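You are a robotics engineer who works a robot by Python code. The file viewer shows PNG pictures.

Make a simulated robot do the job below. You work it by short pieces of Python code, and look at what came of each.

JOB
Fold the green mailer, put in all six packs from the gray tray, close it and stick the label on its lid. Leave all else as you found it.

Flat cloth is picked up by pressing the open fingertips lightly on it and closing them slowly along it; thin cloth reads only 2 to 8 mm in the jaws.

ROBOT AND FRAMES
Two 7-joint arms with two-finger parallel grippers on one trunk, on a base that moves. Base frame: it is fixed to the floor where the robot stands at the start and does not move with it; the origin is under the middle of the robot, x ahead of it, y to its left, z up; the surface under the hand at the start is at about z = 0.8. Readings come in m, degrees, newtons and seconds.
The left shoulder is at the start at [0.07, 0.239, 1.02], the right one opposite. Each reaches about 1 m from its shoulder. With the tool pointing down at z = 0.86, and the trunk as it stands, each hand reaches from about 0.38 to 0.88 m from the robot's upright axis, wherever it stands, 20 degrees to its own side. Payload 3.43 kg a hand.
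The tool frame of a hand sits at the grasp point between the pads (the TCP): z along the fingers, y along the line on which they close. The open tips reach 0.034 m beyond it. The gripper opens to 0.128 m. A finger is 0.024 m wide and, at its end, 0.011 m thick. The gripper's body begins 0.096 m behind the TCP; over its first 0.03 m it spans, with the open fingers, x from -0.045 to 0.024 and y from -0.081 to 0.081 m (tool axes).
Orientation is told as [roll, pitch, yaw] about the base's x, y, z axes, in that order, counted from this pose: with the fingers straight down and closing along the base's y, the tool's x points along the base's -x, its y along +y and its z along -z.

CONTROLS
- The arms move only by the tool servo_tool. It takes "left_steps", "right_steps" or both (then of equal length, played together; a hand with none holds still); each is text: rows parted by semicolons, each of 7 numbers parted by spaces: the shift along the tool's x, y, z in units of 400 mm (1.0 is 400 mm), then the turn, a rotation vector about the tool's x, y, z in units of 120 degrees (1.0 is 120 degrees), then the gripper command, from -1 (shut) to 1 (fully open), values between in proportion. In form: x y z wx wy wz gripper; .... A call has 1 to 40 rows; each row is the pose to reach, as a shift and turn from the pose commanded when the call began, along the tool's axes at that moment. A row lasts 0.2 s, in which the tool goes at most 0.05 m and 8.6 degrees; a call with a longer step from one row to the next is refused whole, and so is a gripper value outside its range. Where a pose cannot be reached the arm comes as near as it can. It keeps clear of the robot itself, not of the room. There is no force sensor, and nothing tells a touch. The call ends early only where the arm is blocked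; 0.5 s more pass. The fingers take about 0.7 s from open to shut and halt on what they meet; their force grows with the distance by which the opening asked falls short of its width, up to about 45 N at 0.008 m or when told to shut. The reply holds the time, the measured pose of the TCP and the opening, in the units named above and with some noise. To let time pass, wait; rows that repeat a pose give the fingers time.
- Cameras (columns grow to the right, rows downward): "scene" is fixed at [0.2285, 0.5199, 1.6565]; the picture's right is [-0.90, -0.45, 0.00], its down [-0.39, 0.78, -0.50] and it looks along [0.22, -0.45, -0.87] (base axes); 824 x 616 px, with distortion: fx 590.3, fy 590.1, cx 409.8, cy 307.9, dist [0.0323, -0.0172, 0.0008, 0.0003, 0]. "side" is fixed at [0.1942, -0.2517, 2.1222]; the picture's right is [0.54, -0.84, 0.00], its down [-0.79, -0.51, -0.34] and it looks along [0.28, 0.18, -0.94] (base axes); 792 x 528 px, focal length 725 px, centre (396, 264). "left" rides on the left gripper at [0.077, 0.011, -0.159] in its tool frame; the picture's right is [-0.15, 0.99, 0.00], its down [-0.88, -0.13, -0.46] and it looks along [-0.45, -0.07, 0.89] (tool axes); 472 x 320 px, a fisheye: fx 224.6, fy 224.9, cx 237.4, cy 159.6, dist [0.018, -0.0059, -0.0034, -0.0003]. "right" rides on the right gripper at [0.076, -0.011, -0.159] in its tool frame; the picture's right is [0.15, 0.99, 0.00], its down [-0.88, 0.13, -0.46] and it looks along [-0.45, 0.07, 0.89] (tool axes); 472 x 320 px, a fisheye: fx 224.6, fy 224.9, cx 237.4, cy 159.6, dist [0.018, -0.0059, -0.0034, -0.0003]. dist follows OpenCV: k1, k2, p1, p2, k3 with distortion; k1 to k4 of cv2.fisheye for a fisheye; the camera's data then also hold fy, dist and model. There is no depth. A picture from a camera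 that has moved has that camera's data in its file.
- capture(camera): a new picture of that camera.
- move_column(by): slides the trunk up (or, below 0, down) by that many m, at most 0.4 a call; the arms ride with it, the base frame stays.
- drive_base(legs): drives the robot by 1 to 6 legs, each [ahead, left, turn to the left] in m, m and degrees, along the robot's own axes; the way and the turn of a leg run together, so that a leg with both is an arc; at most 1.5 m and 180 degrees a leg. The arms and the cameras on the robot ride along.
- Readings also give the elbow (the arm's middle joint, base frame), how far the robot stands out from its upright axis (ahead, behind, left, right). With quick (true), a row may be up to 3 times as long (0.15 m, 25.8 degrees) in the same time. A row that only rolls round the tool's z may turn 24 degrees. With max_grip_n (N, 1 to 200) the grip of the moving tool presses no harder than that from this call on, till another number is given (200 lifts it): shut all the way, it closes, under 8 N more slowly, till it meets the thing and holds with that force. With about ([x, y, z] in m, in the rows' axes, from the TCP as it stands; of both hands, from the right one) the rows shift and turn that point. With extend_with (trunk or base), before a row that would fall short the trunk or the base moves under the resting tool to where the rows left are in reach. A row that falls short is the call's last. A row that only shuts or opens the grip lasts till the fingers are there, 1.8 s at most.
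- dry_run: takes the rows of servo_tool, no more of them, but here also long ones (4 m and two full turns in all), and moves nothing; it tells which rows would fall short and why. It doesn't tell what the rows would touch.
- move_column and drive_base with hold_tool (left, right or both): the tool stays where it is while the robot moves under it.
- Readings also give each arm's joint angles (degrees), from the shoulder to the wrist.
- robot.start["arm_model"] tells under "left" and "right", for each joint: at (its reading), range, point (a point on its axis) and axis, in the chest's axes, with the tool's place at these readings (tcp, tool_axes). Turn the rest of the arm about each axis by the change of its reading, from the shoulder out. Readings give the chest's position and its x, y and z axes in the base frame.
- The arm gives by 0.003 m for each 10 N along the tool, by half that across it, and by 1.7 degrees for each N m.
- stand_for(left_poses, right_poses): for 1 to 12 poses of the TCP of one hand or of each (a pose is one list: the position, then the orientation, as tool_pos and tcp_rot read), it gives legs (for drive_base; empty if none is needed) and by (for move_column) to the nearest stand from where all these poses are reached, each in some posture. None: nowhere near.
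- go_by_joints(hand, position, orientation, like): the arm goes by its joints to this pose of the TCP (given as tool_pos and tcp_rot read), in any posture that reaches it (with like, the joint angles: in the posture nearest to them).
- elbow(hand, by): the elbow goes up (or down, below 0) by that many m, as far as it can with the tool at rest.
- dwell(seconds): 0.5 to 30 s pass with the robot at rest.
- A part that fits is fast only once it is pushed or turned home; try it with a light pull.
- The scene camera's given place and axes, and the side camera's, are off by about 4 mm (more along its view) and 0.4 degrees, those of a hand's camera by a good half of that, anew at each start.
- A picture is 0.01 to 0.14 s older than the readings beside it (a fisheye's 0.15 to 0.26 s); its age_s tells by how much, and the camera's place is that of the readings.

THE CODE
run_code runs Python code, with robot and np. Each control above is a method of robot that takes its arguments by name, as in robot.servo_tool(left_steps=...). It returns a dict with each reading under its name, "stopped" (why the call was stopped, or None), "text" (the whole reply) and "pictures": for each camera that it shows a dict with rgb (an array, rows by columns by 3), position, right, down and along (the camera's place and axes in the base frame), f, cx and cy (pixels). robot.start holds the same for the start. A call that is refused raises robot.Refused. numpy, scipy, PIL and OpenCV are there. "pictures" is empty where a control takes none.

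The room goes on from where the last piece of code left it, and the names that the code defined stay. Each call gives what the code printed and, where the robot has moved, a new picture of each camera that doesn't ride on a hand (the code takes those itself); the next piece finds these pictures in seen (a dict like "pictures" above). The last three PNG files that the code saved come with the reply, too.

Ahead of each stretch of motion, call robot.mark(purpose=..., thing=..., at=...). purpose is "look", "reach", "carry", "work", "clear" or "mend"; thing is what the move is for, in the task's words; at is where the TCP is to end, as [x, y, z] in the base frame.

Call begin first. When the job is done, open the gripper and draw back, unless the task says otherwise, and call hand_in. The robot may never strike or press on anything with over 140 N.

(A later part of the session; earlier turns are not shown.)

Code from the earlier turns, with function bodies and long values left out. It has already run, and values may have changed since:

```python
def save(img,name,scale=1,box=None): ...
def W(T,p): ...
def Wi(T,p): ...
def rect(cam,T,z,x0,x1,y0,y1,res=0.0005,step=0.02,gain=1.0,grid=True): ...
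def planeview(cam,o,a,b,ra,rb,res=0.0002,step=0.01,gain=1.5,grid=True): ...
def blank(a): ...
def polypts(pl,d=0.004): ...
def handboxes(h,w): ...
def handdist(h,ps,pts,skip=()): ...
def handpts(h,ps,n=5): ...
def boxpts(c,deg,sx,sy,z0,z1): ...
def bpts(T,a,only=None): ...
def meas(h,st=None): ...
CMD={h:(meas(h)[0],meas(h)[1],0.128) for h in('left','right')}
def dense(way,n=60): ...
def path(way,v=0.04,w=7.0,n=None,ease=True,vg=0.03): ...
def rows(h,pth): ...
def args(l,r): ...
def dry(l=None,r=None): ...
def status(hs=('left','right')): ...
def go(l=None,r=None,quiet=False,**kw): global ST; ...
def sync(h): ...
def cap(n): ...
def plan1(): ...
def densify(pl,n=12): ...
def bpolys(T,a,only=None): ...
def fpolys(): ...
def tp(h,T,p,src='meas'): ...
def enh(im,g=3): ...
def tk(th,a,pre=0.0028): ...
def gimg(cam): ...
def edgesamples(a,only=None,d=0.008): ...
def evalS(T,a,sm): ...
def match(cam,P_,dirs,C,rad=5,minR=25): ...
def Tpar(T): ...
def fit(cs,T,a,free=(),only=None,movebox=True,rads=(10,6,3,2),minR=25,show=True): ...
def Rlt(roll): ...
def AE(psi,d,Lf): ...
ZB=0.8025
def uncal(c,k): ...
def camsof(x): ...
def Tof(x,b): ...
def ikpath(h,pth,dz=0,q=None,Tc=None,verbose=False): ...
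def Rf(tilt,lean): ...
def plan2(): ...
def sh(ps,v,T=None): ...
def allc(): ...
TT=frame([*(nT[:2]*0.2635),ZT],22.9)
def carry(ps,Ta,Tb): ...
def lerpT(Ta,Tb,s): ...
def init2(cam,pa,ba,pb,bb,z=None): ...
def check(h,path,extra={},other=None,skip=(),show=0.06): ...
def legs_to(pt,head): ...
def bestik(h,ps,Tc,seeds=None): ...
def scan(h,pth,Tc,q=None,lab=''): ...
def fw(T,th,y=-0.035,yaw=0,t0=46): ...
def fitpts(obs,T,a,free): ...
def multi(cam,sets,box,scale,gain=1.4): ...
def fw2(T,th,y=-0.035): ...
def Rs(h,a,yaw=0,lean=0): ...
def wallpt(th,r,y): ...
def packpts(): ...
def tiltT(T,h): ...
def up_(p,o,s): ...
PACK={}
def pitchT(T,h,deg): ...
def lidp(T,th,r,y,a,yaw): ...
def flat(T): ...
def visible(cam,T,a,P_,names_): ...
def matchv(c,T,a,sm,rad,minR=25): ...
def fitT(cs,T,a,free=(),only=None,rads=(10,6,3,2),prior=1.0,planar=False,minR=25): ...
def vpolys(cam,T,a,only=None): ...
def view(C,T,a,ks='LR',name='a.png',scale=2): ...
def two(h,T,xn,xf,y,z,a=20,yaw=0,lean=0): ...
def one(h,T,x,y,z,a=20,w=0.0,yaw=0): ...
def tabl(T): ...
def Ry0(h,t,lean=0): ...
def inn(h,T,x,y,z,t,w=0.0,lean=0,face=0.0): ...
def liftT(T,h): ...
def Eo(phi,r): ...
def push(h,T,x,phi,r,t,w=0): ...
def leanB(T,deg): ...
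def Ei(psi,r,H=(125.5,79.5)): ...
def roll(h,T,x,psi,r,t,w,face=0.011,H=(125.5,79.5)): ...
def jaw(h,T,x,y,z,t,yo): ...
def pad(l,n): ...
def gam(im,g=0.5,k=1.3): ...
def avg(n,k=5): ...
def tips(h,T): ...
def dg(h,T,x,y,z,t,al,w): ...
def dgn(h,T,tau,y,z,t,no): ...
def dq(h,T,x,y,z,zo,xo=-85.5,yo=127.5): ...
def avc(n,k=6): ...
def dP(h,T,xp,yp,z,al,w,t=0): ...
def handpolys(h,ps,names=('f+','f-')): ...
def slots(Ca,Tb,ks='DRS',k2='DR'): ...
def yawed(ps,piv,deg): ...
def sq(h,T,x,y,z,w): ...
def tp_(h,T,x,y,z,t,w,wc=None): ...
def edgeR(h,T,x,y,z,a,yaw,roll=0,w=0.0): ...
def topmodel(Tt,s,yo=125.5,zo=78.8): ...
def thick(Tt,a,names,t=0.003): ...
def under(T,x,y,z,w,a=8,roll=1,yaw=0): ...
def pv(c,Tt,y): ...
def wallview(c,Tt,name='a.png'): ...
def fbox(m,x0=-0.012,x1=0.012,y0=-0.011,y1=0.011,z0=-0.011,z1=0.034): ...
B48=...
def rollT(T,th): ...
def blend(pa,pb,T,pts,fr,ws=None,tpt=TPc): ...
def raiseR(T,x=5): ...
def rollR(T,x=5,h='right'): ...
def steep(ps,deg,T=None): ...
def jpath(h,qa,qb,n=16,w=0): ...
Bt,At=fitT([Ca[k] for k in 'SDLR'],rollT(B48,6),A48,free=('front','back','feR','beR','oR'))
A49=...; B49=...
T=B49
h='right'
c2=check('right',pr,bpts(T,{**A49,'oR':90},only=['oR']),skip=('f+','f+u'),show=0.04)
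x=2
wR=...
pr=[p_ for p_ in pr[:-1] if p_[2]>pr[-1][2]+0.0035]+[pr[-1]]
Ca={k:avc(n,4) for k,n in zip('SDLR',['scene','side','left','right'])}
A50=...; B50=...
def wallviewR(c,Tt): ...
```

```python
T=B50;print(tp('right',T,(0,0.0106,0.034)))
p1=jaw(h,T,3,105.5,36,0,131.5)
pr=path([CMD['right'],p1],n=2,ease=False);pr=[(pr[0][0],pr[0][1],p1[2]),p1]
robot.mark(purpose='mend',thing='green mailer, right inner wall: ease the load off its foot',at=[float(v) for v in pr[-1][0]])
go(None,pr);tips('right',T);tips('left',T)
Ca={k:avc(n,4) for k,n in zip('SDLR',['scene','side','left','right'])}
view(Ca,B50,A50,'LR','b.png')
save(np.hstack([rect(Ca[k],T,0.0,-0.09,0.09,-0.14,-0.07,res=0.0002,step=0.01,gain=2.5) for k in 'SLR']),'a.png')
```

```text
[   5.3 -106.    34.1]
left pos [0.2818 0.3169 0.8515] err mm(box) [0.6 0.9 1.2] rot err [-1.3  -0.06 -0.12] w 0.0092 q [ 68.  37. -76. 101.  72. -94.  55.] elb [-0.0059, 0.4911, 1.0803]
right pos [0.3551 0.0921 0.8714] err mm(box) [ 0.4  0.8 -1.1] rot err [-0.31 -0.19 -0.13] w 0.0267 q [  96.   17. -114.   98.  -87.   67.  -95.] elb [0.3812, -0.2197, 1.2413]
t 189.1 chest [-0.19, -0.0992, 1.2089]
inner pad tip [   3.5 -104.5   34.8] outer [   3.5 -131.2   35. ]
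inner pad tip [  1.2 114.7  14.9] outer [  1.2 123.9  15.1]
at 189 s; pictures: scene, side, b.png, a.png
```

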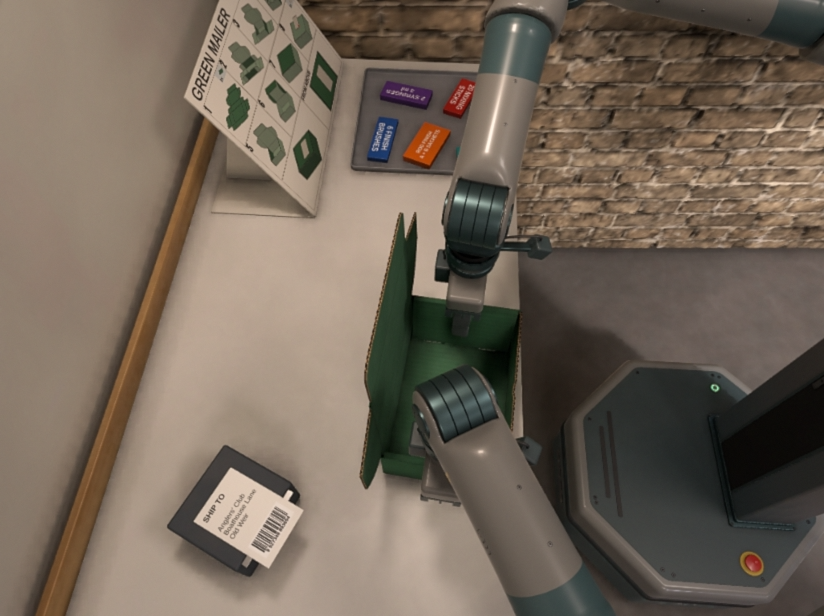

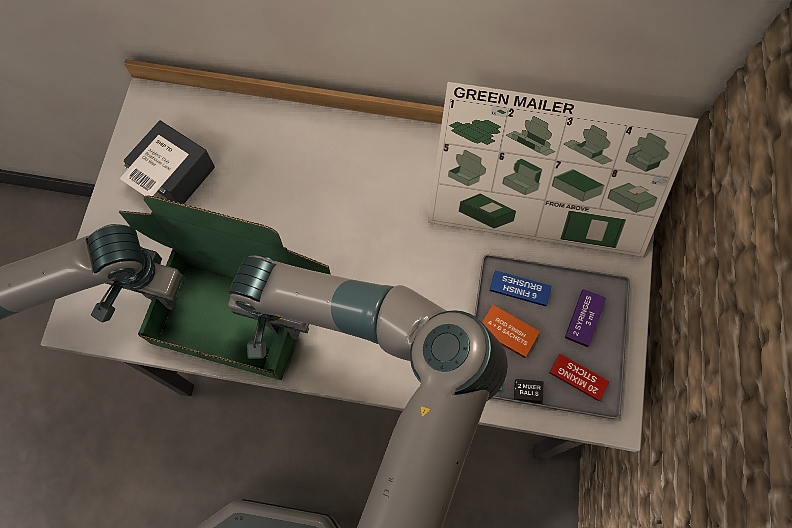

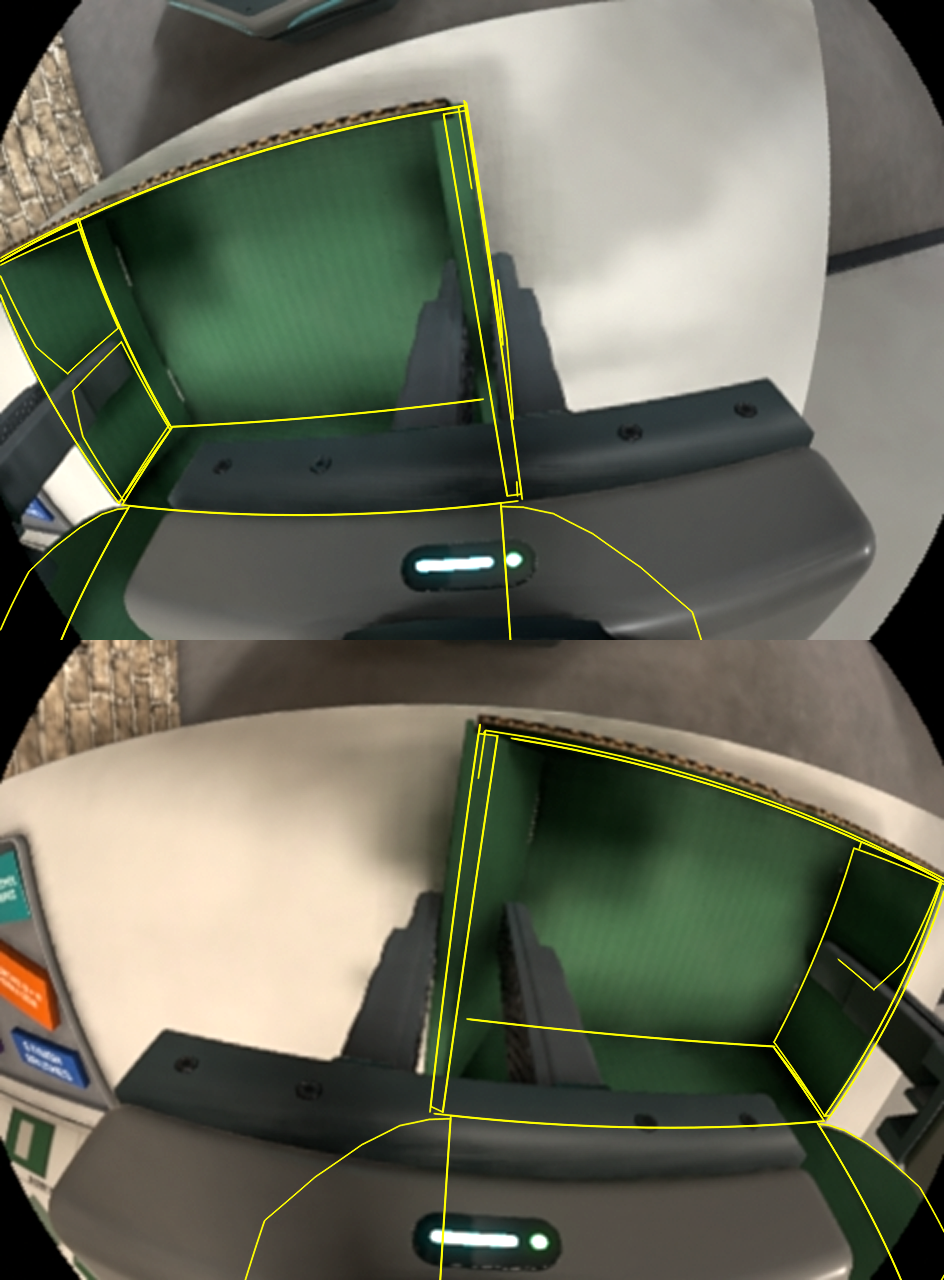

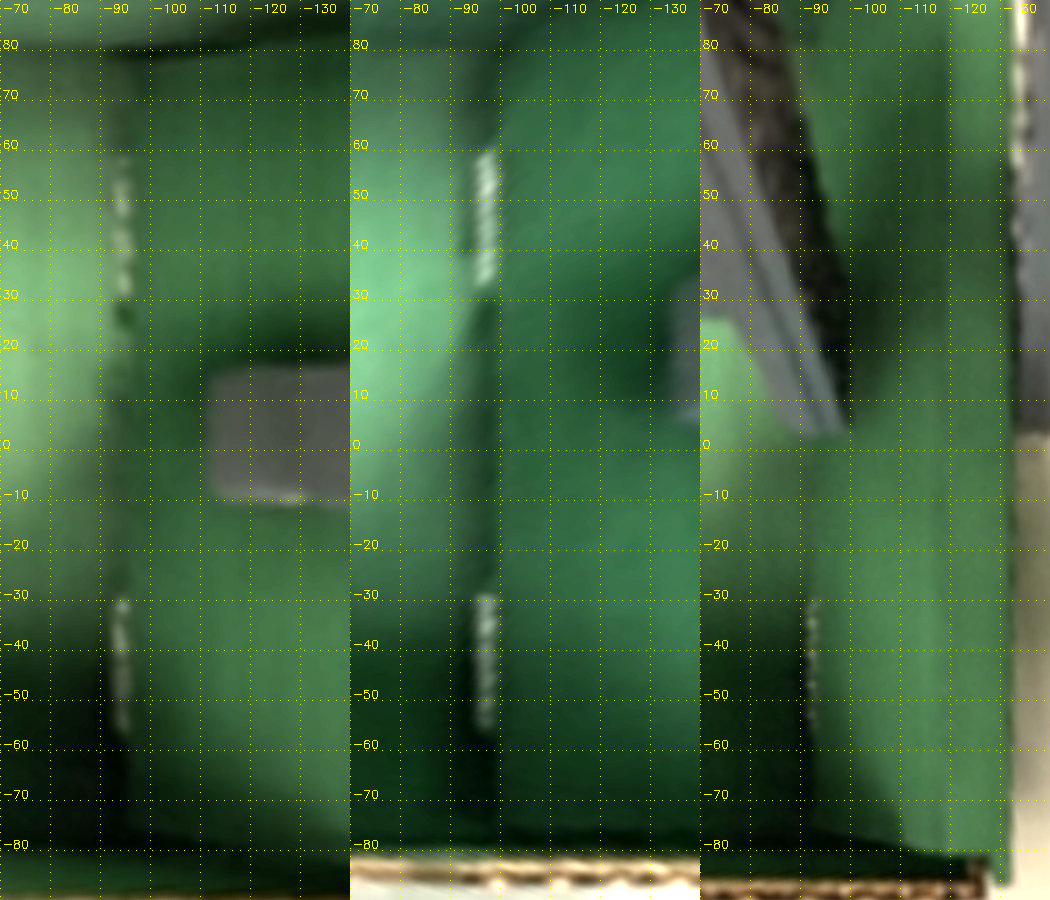

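```python
T=B49
pr=[jaw(h,T,3,108.5,37.3,-1,130.5),jaw(h,T,3,114,37.3,-2,131),tp_(h,T,3,119,36.5,-3,11.5,9.3)]
pr=pr+[pr[-1]]
robot.mark(purpose='work',thing='green mailer, right inner wall: press it out against the ears',at=[float(v) for v in pr[-1][0]])
go(None,pr);tips('right',T);tips('left',T)
Ca={k:avc(n,5) for k,n in zip('SDLR',['scene','side','left','right'])}
view(Ca,B49,A50,'LR','b.png')
save(np.vstack([wallviewR(Ca['L'],T),wallviewR(Ca['S'],T),wallview(Ca['R'],T)]),'a.png')
```

```text
left pos [0.2816 0.3165 0.8515] err mm(box) [0.3 0.5 1.2] rot err [-1.5  -0.05 -0.12] w 0.0092 q [ 68.  37. -76. 101.  72. -94.  55.] elb [-0.0068, 0.4932, 1.0807]
right pos [0.3562 0.0902 0.8755] err mm(box) [1.7 5.4 2.2] rot err [ 2.09 -0.36 -0.12] w 0.0192 q [  97.   17. -114.   98.  -87.   68.  -95.] elb [0.3862, -0.2213, 1.2459]
t 190.1 chest [-0.1903, -0.099, 1.2091]
inner pad tip [   4.8 -108.5   38.9] outer [   4.7 -127.7   39.2]
inner pad tip [  1.2 116.5  15. ] outer [  1.2 125.7  15.1]
at 191 s; pictures: scene, side, b.png, a.png
```

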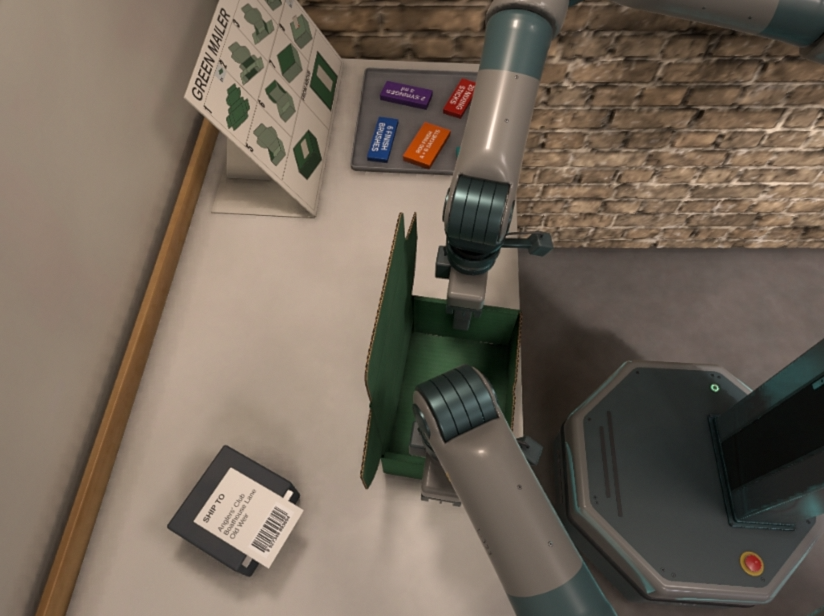

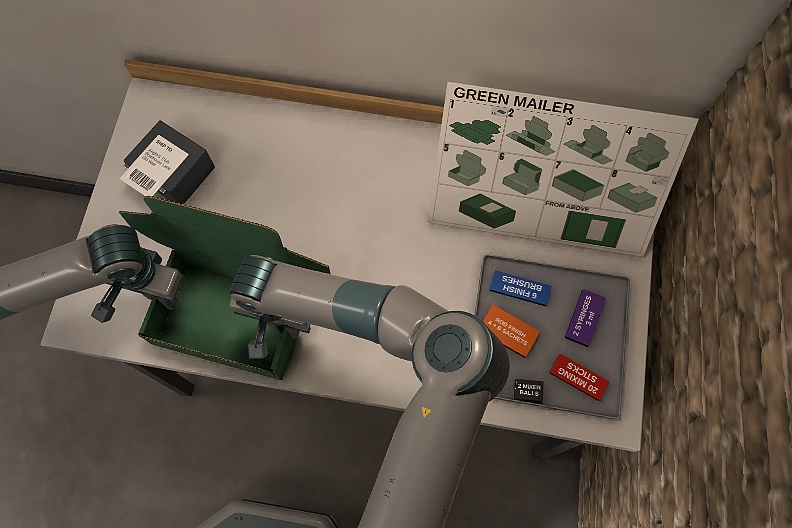

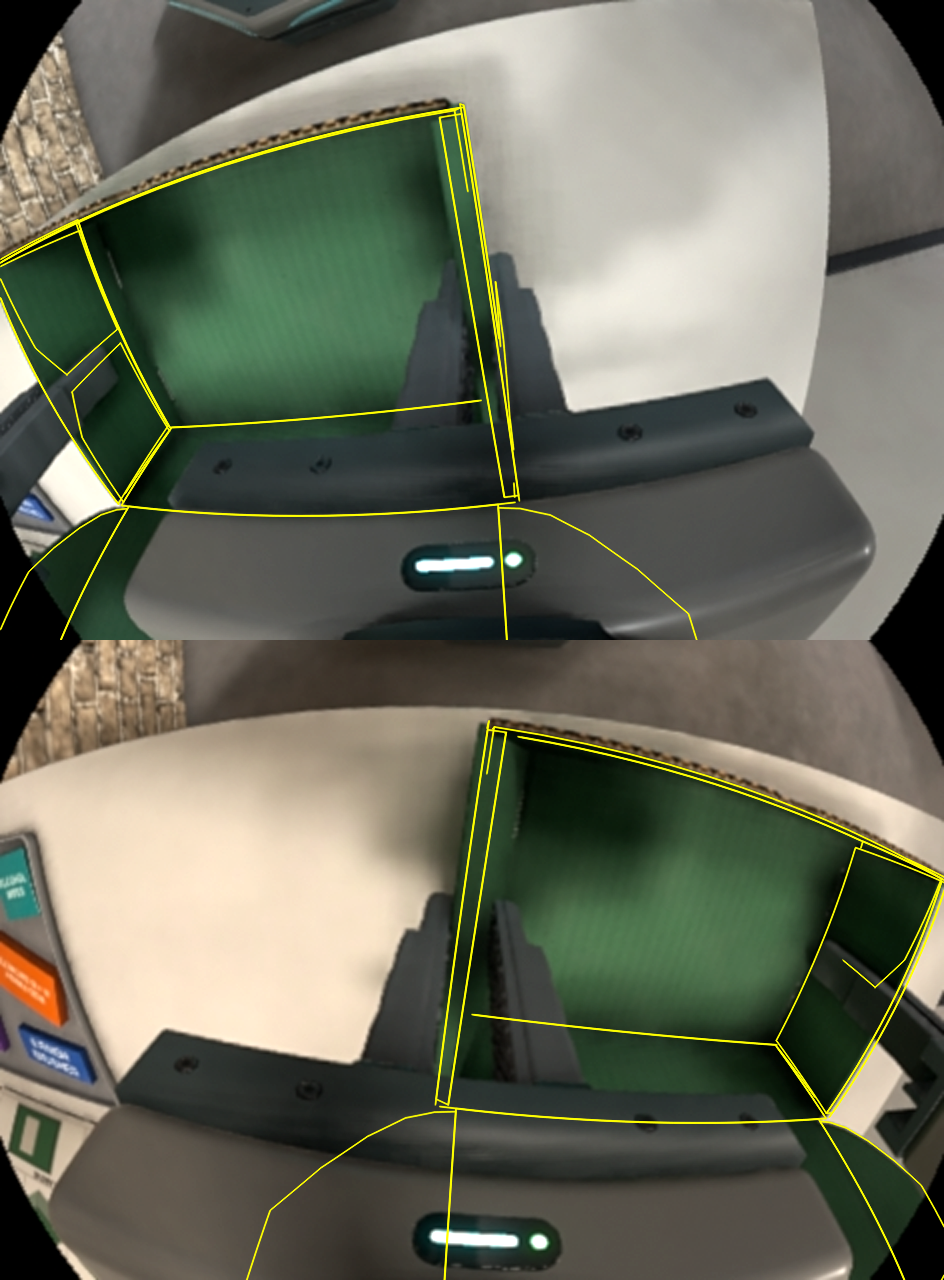

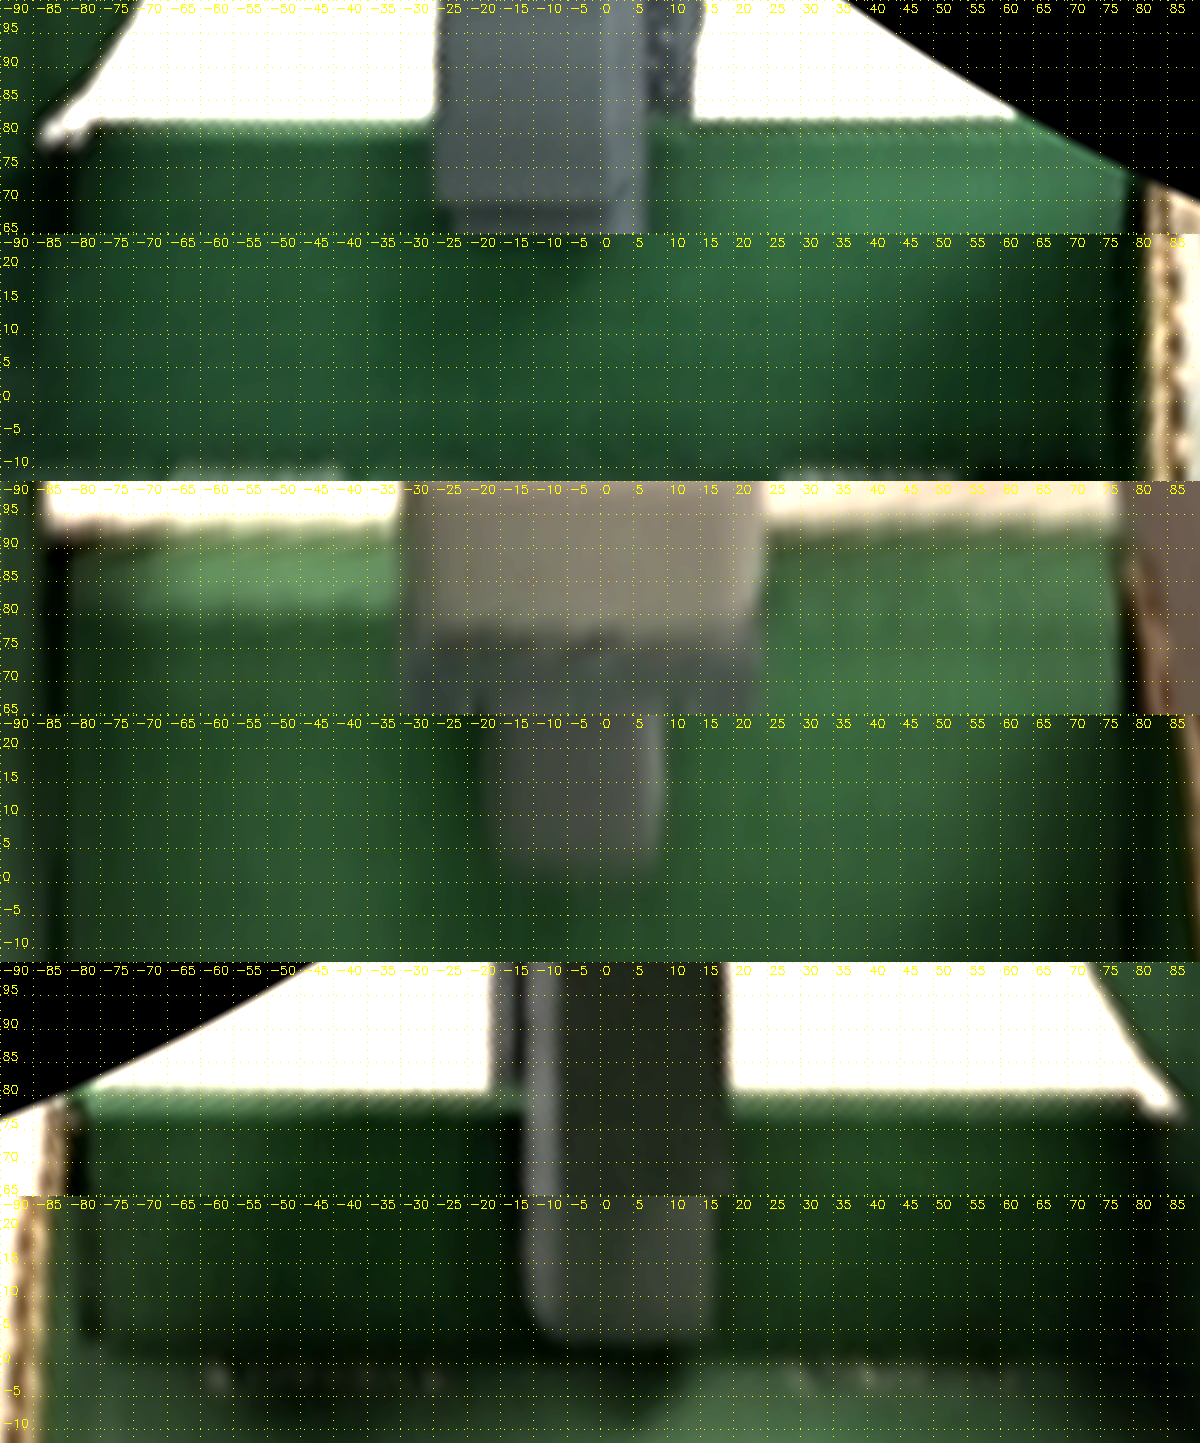

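```python
pr=[jaw(h,T,3,107,37,-1,130.5),jaw(h,T,3,104,23,-1,130.5),jaw(h,T,3,102,10.5,-2,131),jaw(h,T,3,102,10.5,-2,131)]
pc=tp_(h,T,3,119.5,11.5,-3,11.5,0)
pm=jaw(h,T,3,111,11,-2.5,131)
pr=pr[:3]+[pm,pc,pc,pc]
check('right',pr,bpts(T,A49,only=['lid','flR','tuck','back','front']),other=[meas('left')],show=0.04)
robot.mark(purpose='mend',thing='green mailer, right inner wall: press its foot out to the slots',at=[float(v) for v in pr[-1][0]])
go(None,pr);tips('right',T);tips('left',T)
Ca={k:avc(n,5) for k,n in zip('SDLR',['scene','side','left','right'])}
view(Ca,B49,A50,'LR','b.png')
save(np.vstack([wallviewR(Ca['L'],T),wallviewR(Ca['S'],T),wallview(Ca['R'],T)]),'a.png')
```

```text
right {'table': (0.0123, '', 2), 'lid': (0.036, 'wrist', 2), 'tuck': (0.037, 'wrist', 0), 'flR': (0.0361, 'wrist', 2)}
left pos [0.2797 0.3188 0.8518] err mm(box) [-0.7  3.3  1.5] rot err [-1.3  -0.06  0.08] w 0.0092 q [ 68.  37. -76. 101.  72. -94.  55.] elb [-0.0059, 0.493, 1.0815]
right pos [0.3586 0.088  0.8541] err mm(box) [3.3 3.  5.8] rot err [ 1.99 -0.26  0.08] w 0.0088 q [  94.   17. -115.   97.  -89.   67.  -95.] elb [0.383, -0.2197, 1.2275]
t 192.8 chest [-0.1927, -0.0999, 1.2087]
inner pad tip [   6.3 -116.6   17.5] outer [   6.3 -125.4   17.7]
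inner pad tip [  0.1 119.3  15.2] outer [  0.1 128.5  15.4]
at 193 s; pictures: scene, side, b.png, a.png
```

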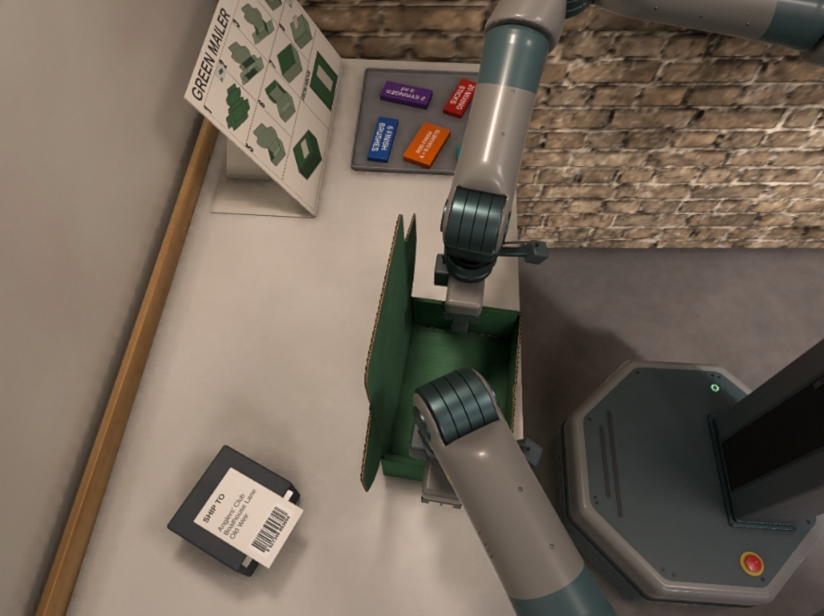

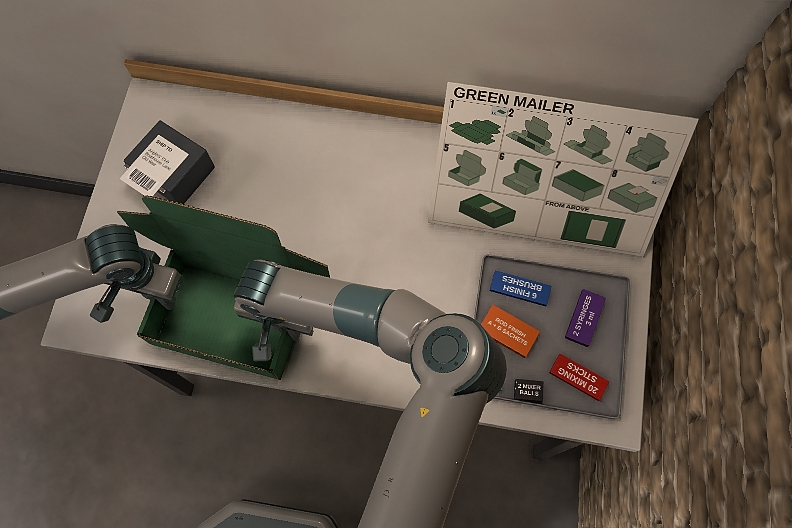

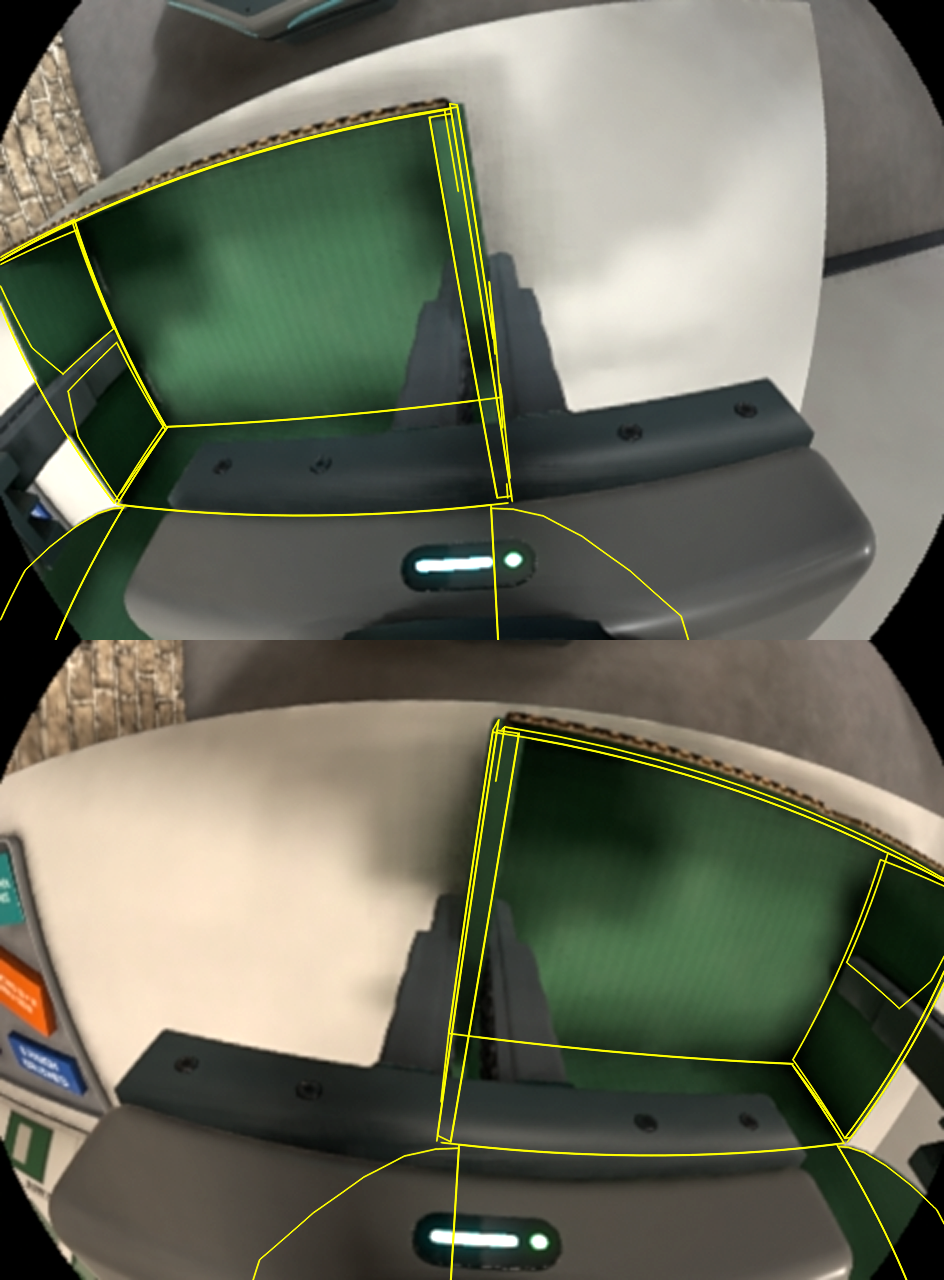

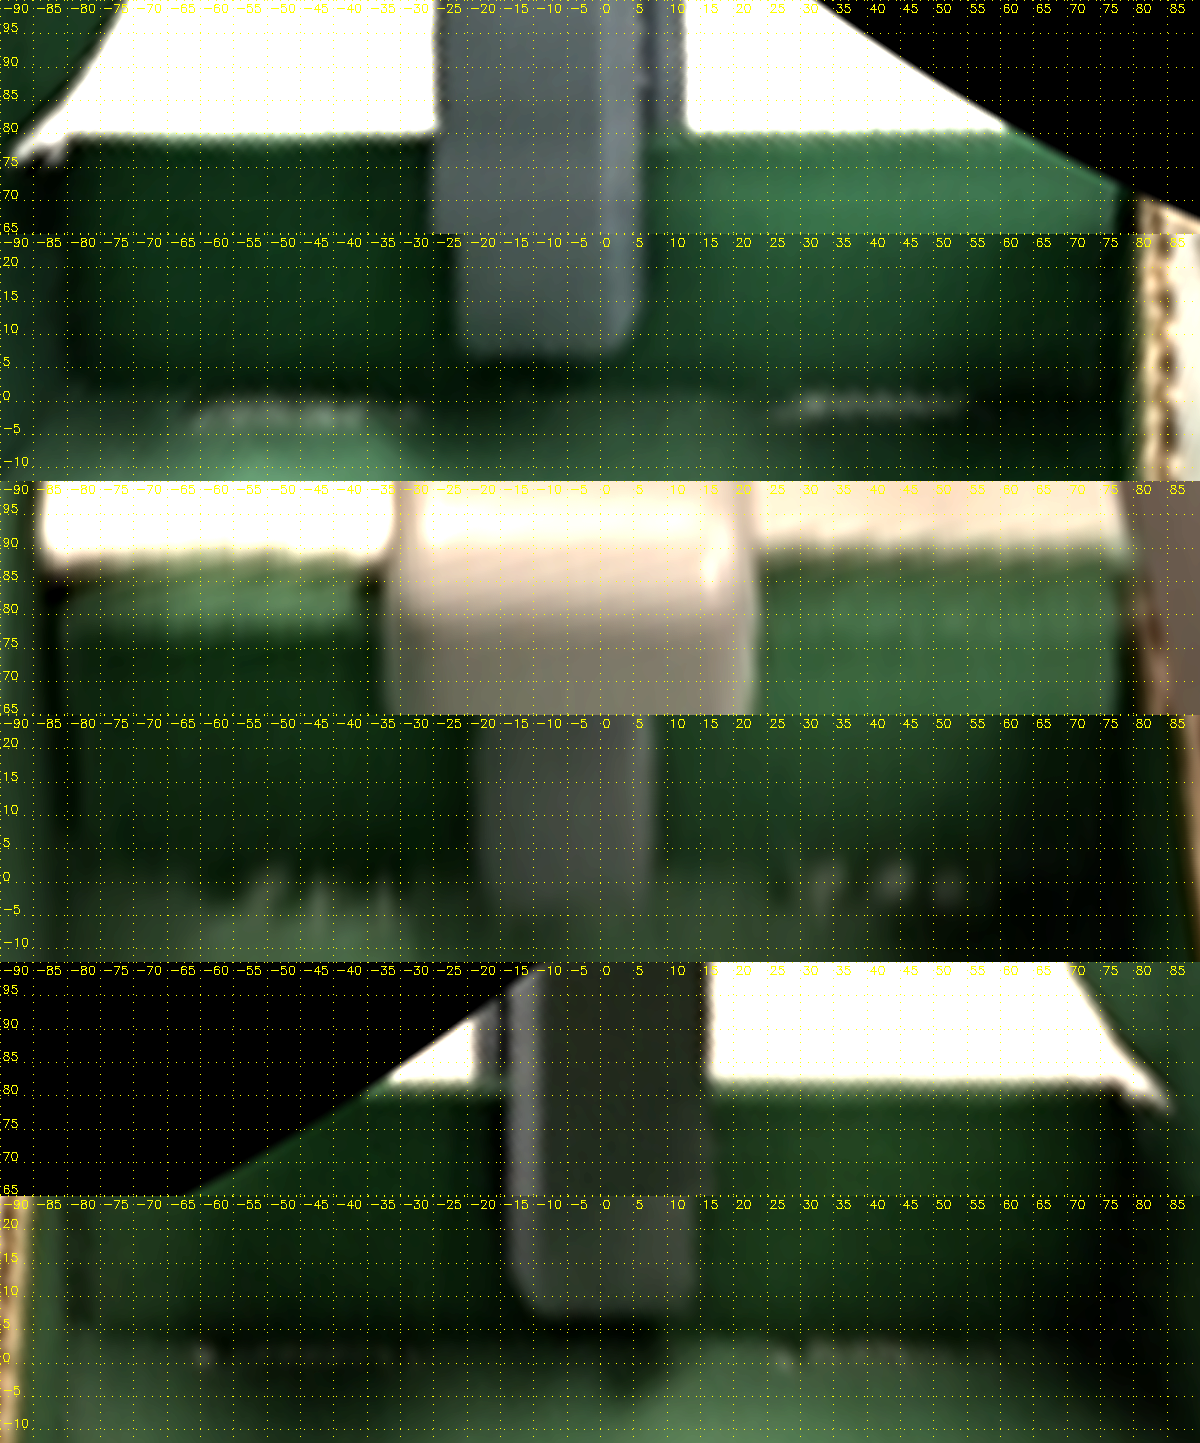

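```python
p1=inn('right',T,3,105,19,0,36)
robot.mark(purpose='clear',thing='green mailer, right side wall',at=[float(v) for v in p1[0]])
go(None,[p1,p1]);tips('right',T);tips('left',T)
Ca={k:avc(n,5) for k,n in zip('SDLR',['scene','side','left','right'])}
B51,A51=fitT([Ca[k] for k in 'SDLR'],B49,{**A50,'oR':90,'sR':90,'iR':90,'feR':90,'beR':90},free=('front','back'),planar=True,rads=(4,3,2));B51[2,3]=ZB
view(Ca,B51,A51,'LR','b.png')
save(np.hstack([rect(Ca[k],B51,0.0,-0.09,0.09,-0.14,-0.07,res=0.0002,step=0.01,gain=2.5) for k in 'SLR']),'a.png')
```

```text
left pos [0.28   0.3171 0.8522] err mm(box) [-1.   1.6  1.9] rot err [-1.3  -0.06 -0.02] w 0.0092 q [ 68.  37. -76. 101.  72. -94.  55.] elb [-0.006, 0.4961, 1.0835]
right pos [0.3574 0.0864 0.8543] err mm(box) [ 1.6  1.4 -1.2] rot err [-0.2   0.01 -0.23] w 0.0355 q [  94.   17. -115.   98.  -89.   66.  -95.] elb [0.3847, -0.2242, 1.2272]
t 194.4 chest [-0.1916, -0.1003, 1.2083]
inner pad tip [   4.7 -103.9   17.7] outer [   4.5 -139.4   17.9]
inner pad tip [ -0.1 117.6  15.6] outer [ -0.1 126.8  15.8]
fitT [ 0.2 -1.7 -0.  -0.   0.   0.1] {'front': 90.4, 'back': 88.2} [116, 180, 126, 116] 0.35
at 194 s; pictures: scene, side, b.png, a.png
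```

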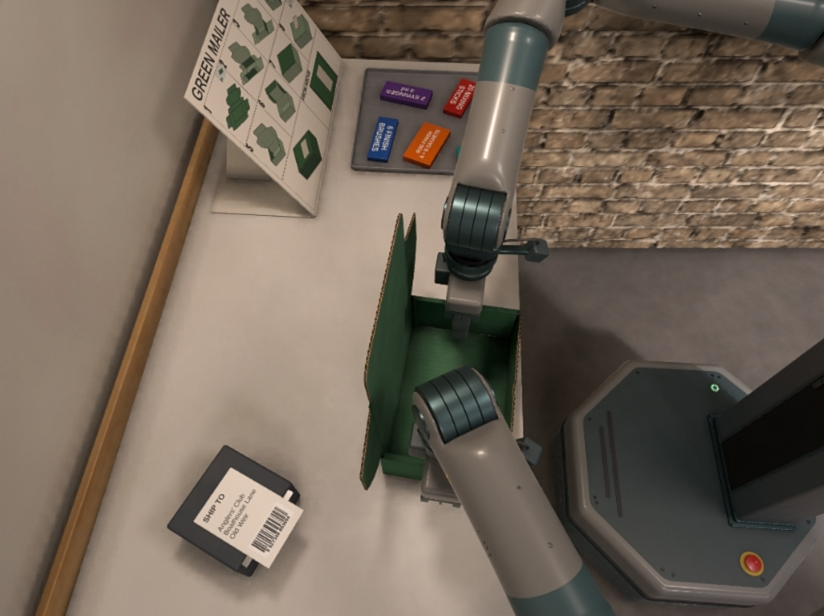

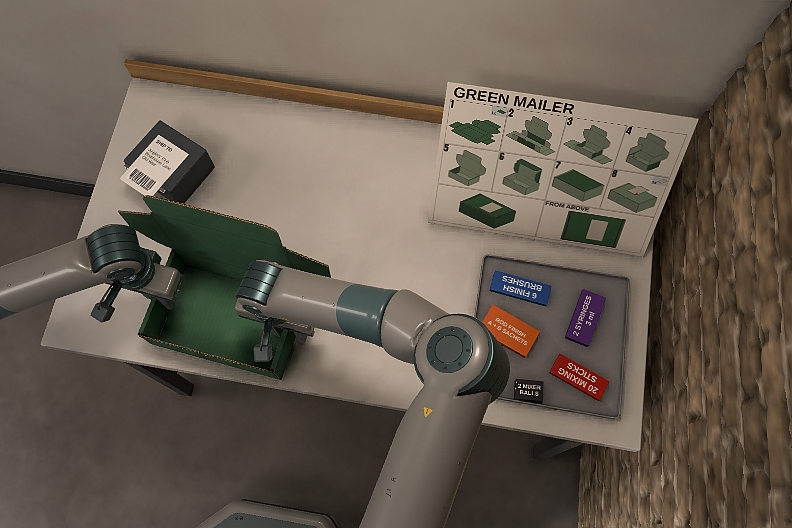

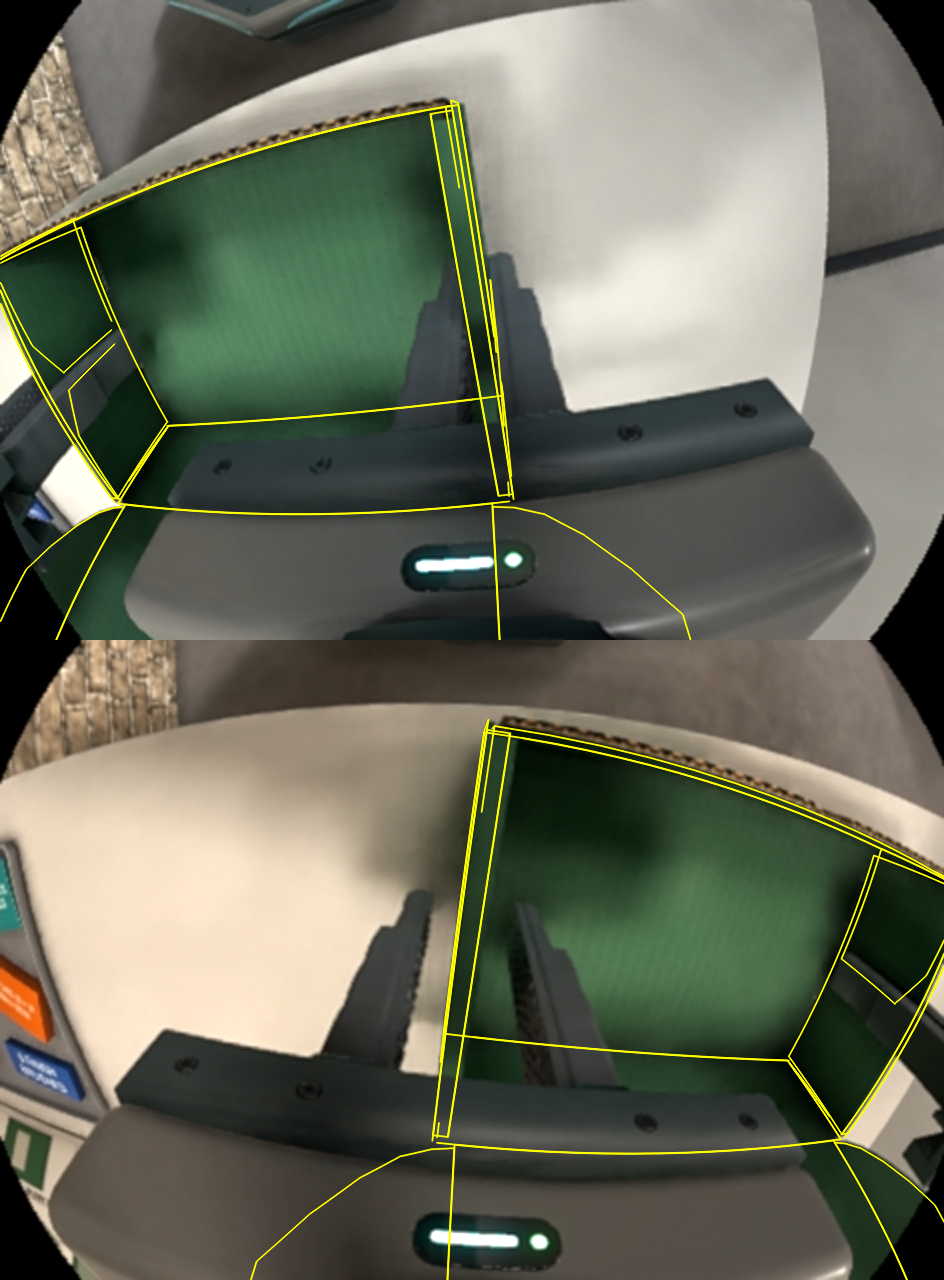

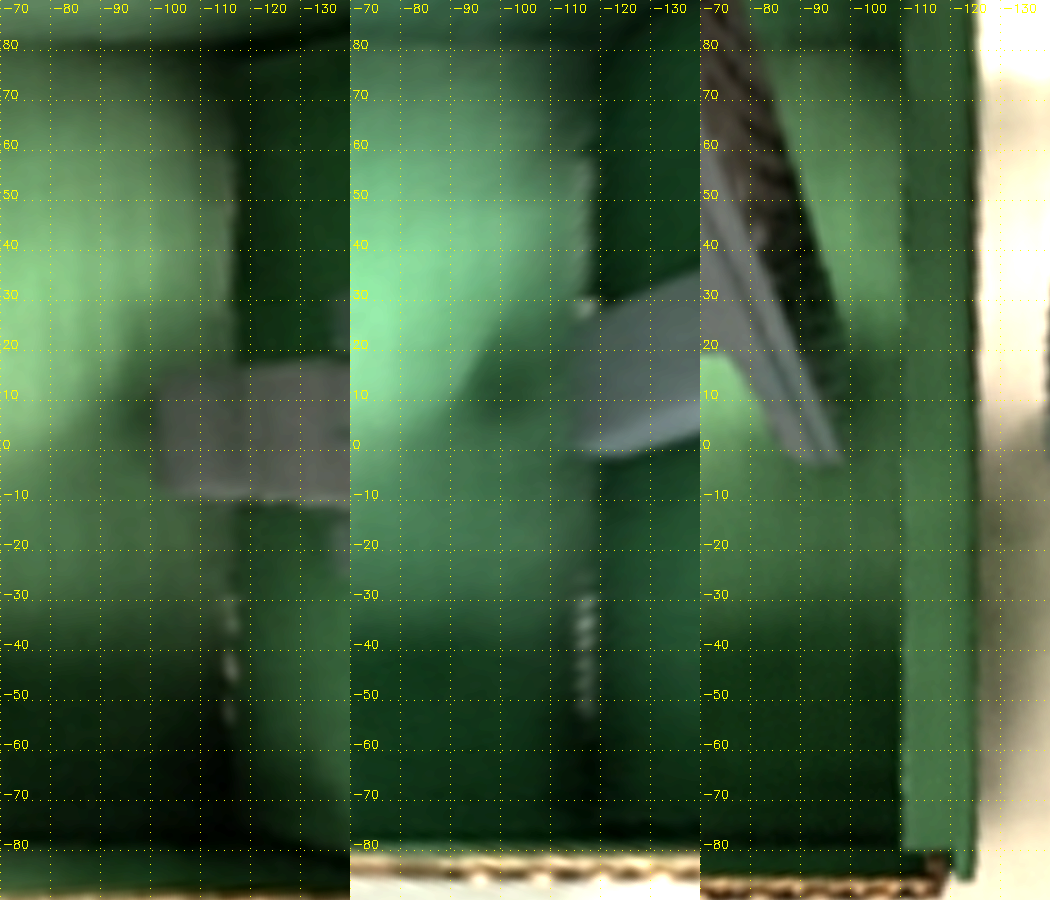

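```python
print(PACK);print(tabl(B51))
save(np.hstack([rect(Ca[k],TT,0.017,0.03,0.33,-0.68,-0.37,res=0.0004,step=0.02,gain=1.6) for k in 'SD']),'a.png')
Dh=avc('side',8)
save(gam(Dh['rgb'],0.8,1.2),'b.png',5,(425,75,705,265))
```

```text
{'blue': {'c': array([ 0.2612, -0.464 ,  0.0151]), 'sx': np.float64(0.038799491159152065), 'sy': np.float64(0.10872374060671988), 'ang': np.float64(-6.842111937940357), 'Q': array([[ 0.2865, -0.4126,  0.0151],
       [ 0.2743, -0.5211,  0.0151],
       [ 0.2361, -0.515 ,  0.0151],
       [ 0.2479, -0.4074,  0.0151]])}, 'orange': {'c': array([ 0.1743, -0.452 ,  0.0181]), 'sx': np.float64(0.054469048718019636), 'sy': np.float64(0.09884984003871386), 'ang': np.float64(-21.586108511576917), 'Q': array([[ 0.2177, -0.416 ,  0.0181],
       [ 0.1816, -0.5082,  0.0181],
       [ 0.1309, -0.4878,  0.0181],
       [ 0.1672, -0.396 ,  0.0181]])}, 'purple': {'c': array([ 0.2237, -0.5886,  0.0192]), 'sx': np.float64(0.09892447598129199), 'sy': np.float64(0.044707633627046744), 'ang': np.float64(-13.867384998036911), 'Q': array([[ 0.277 , -0.5786,  0.0192],
       [ 0.2664, -0.6225,  0.0192],
       [ 0.1706, -0.5981,  0.0192],
       [ 0.1808, -0.555 ,  0.0192]])}, 'red': {'c': array([ 0.1105, -0.5877,  0.0162]), 'sx': np.float64(0.03928210119293486), 'sy': np.float64(0.09956239180504274), 'ang': np.float64(-21.458259091255847), 'Q': array([[ 0.1469, -0.5486,  0.0162],
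       [ 0.1105, -0.6415,  0.0162],
       [ 0.0743, -0.6267,  0.0162],
       [ 0.1102, -0.5341,  0.0162]])}, 'teal': {'c': array([ 0.0871, -0.4212,  0.0166]), 'sx': np.float64(0.053691464924949334), 'sy': np.float64(0.05933974286637914), 'ang': np.float64(4.641928653090639), 'Q': array([[ 0.1111, -0.3897,  0.0166],
       [ 0.1167, -0.4492,  0.0166],
       [ 0.0631, -0.4523,  0.0166],
       [ 0.0575, -0.3936,  0.0166]])}, 'black': {'c': array([ 0.0702, -0.5002,  0.0207]), 'sx': np.float64(0.03554025838855054), 'sy': np.float64(0.04878564043783312), 'ang': np.float64(4.4923748095646205), 'Q': array([[ 0.0855, -0.4748,  0.0207],
       [ 0.0904, -0.5236,  0.0207],
       [ 0.0547, -0.5253,  0.0207],
       [ 0.0502, -0.477 ,  0.0207]])}}
(array([106.4,  61.7,   2.2]), -5.4)
at 194 s; pictures: a.png, b.png
```

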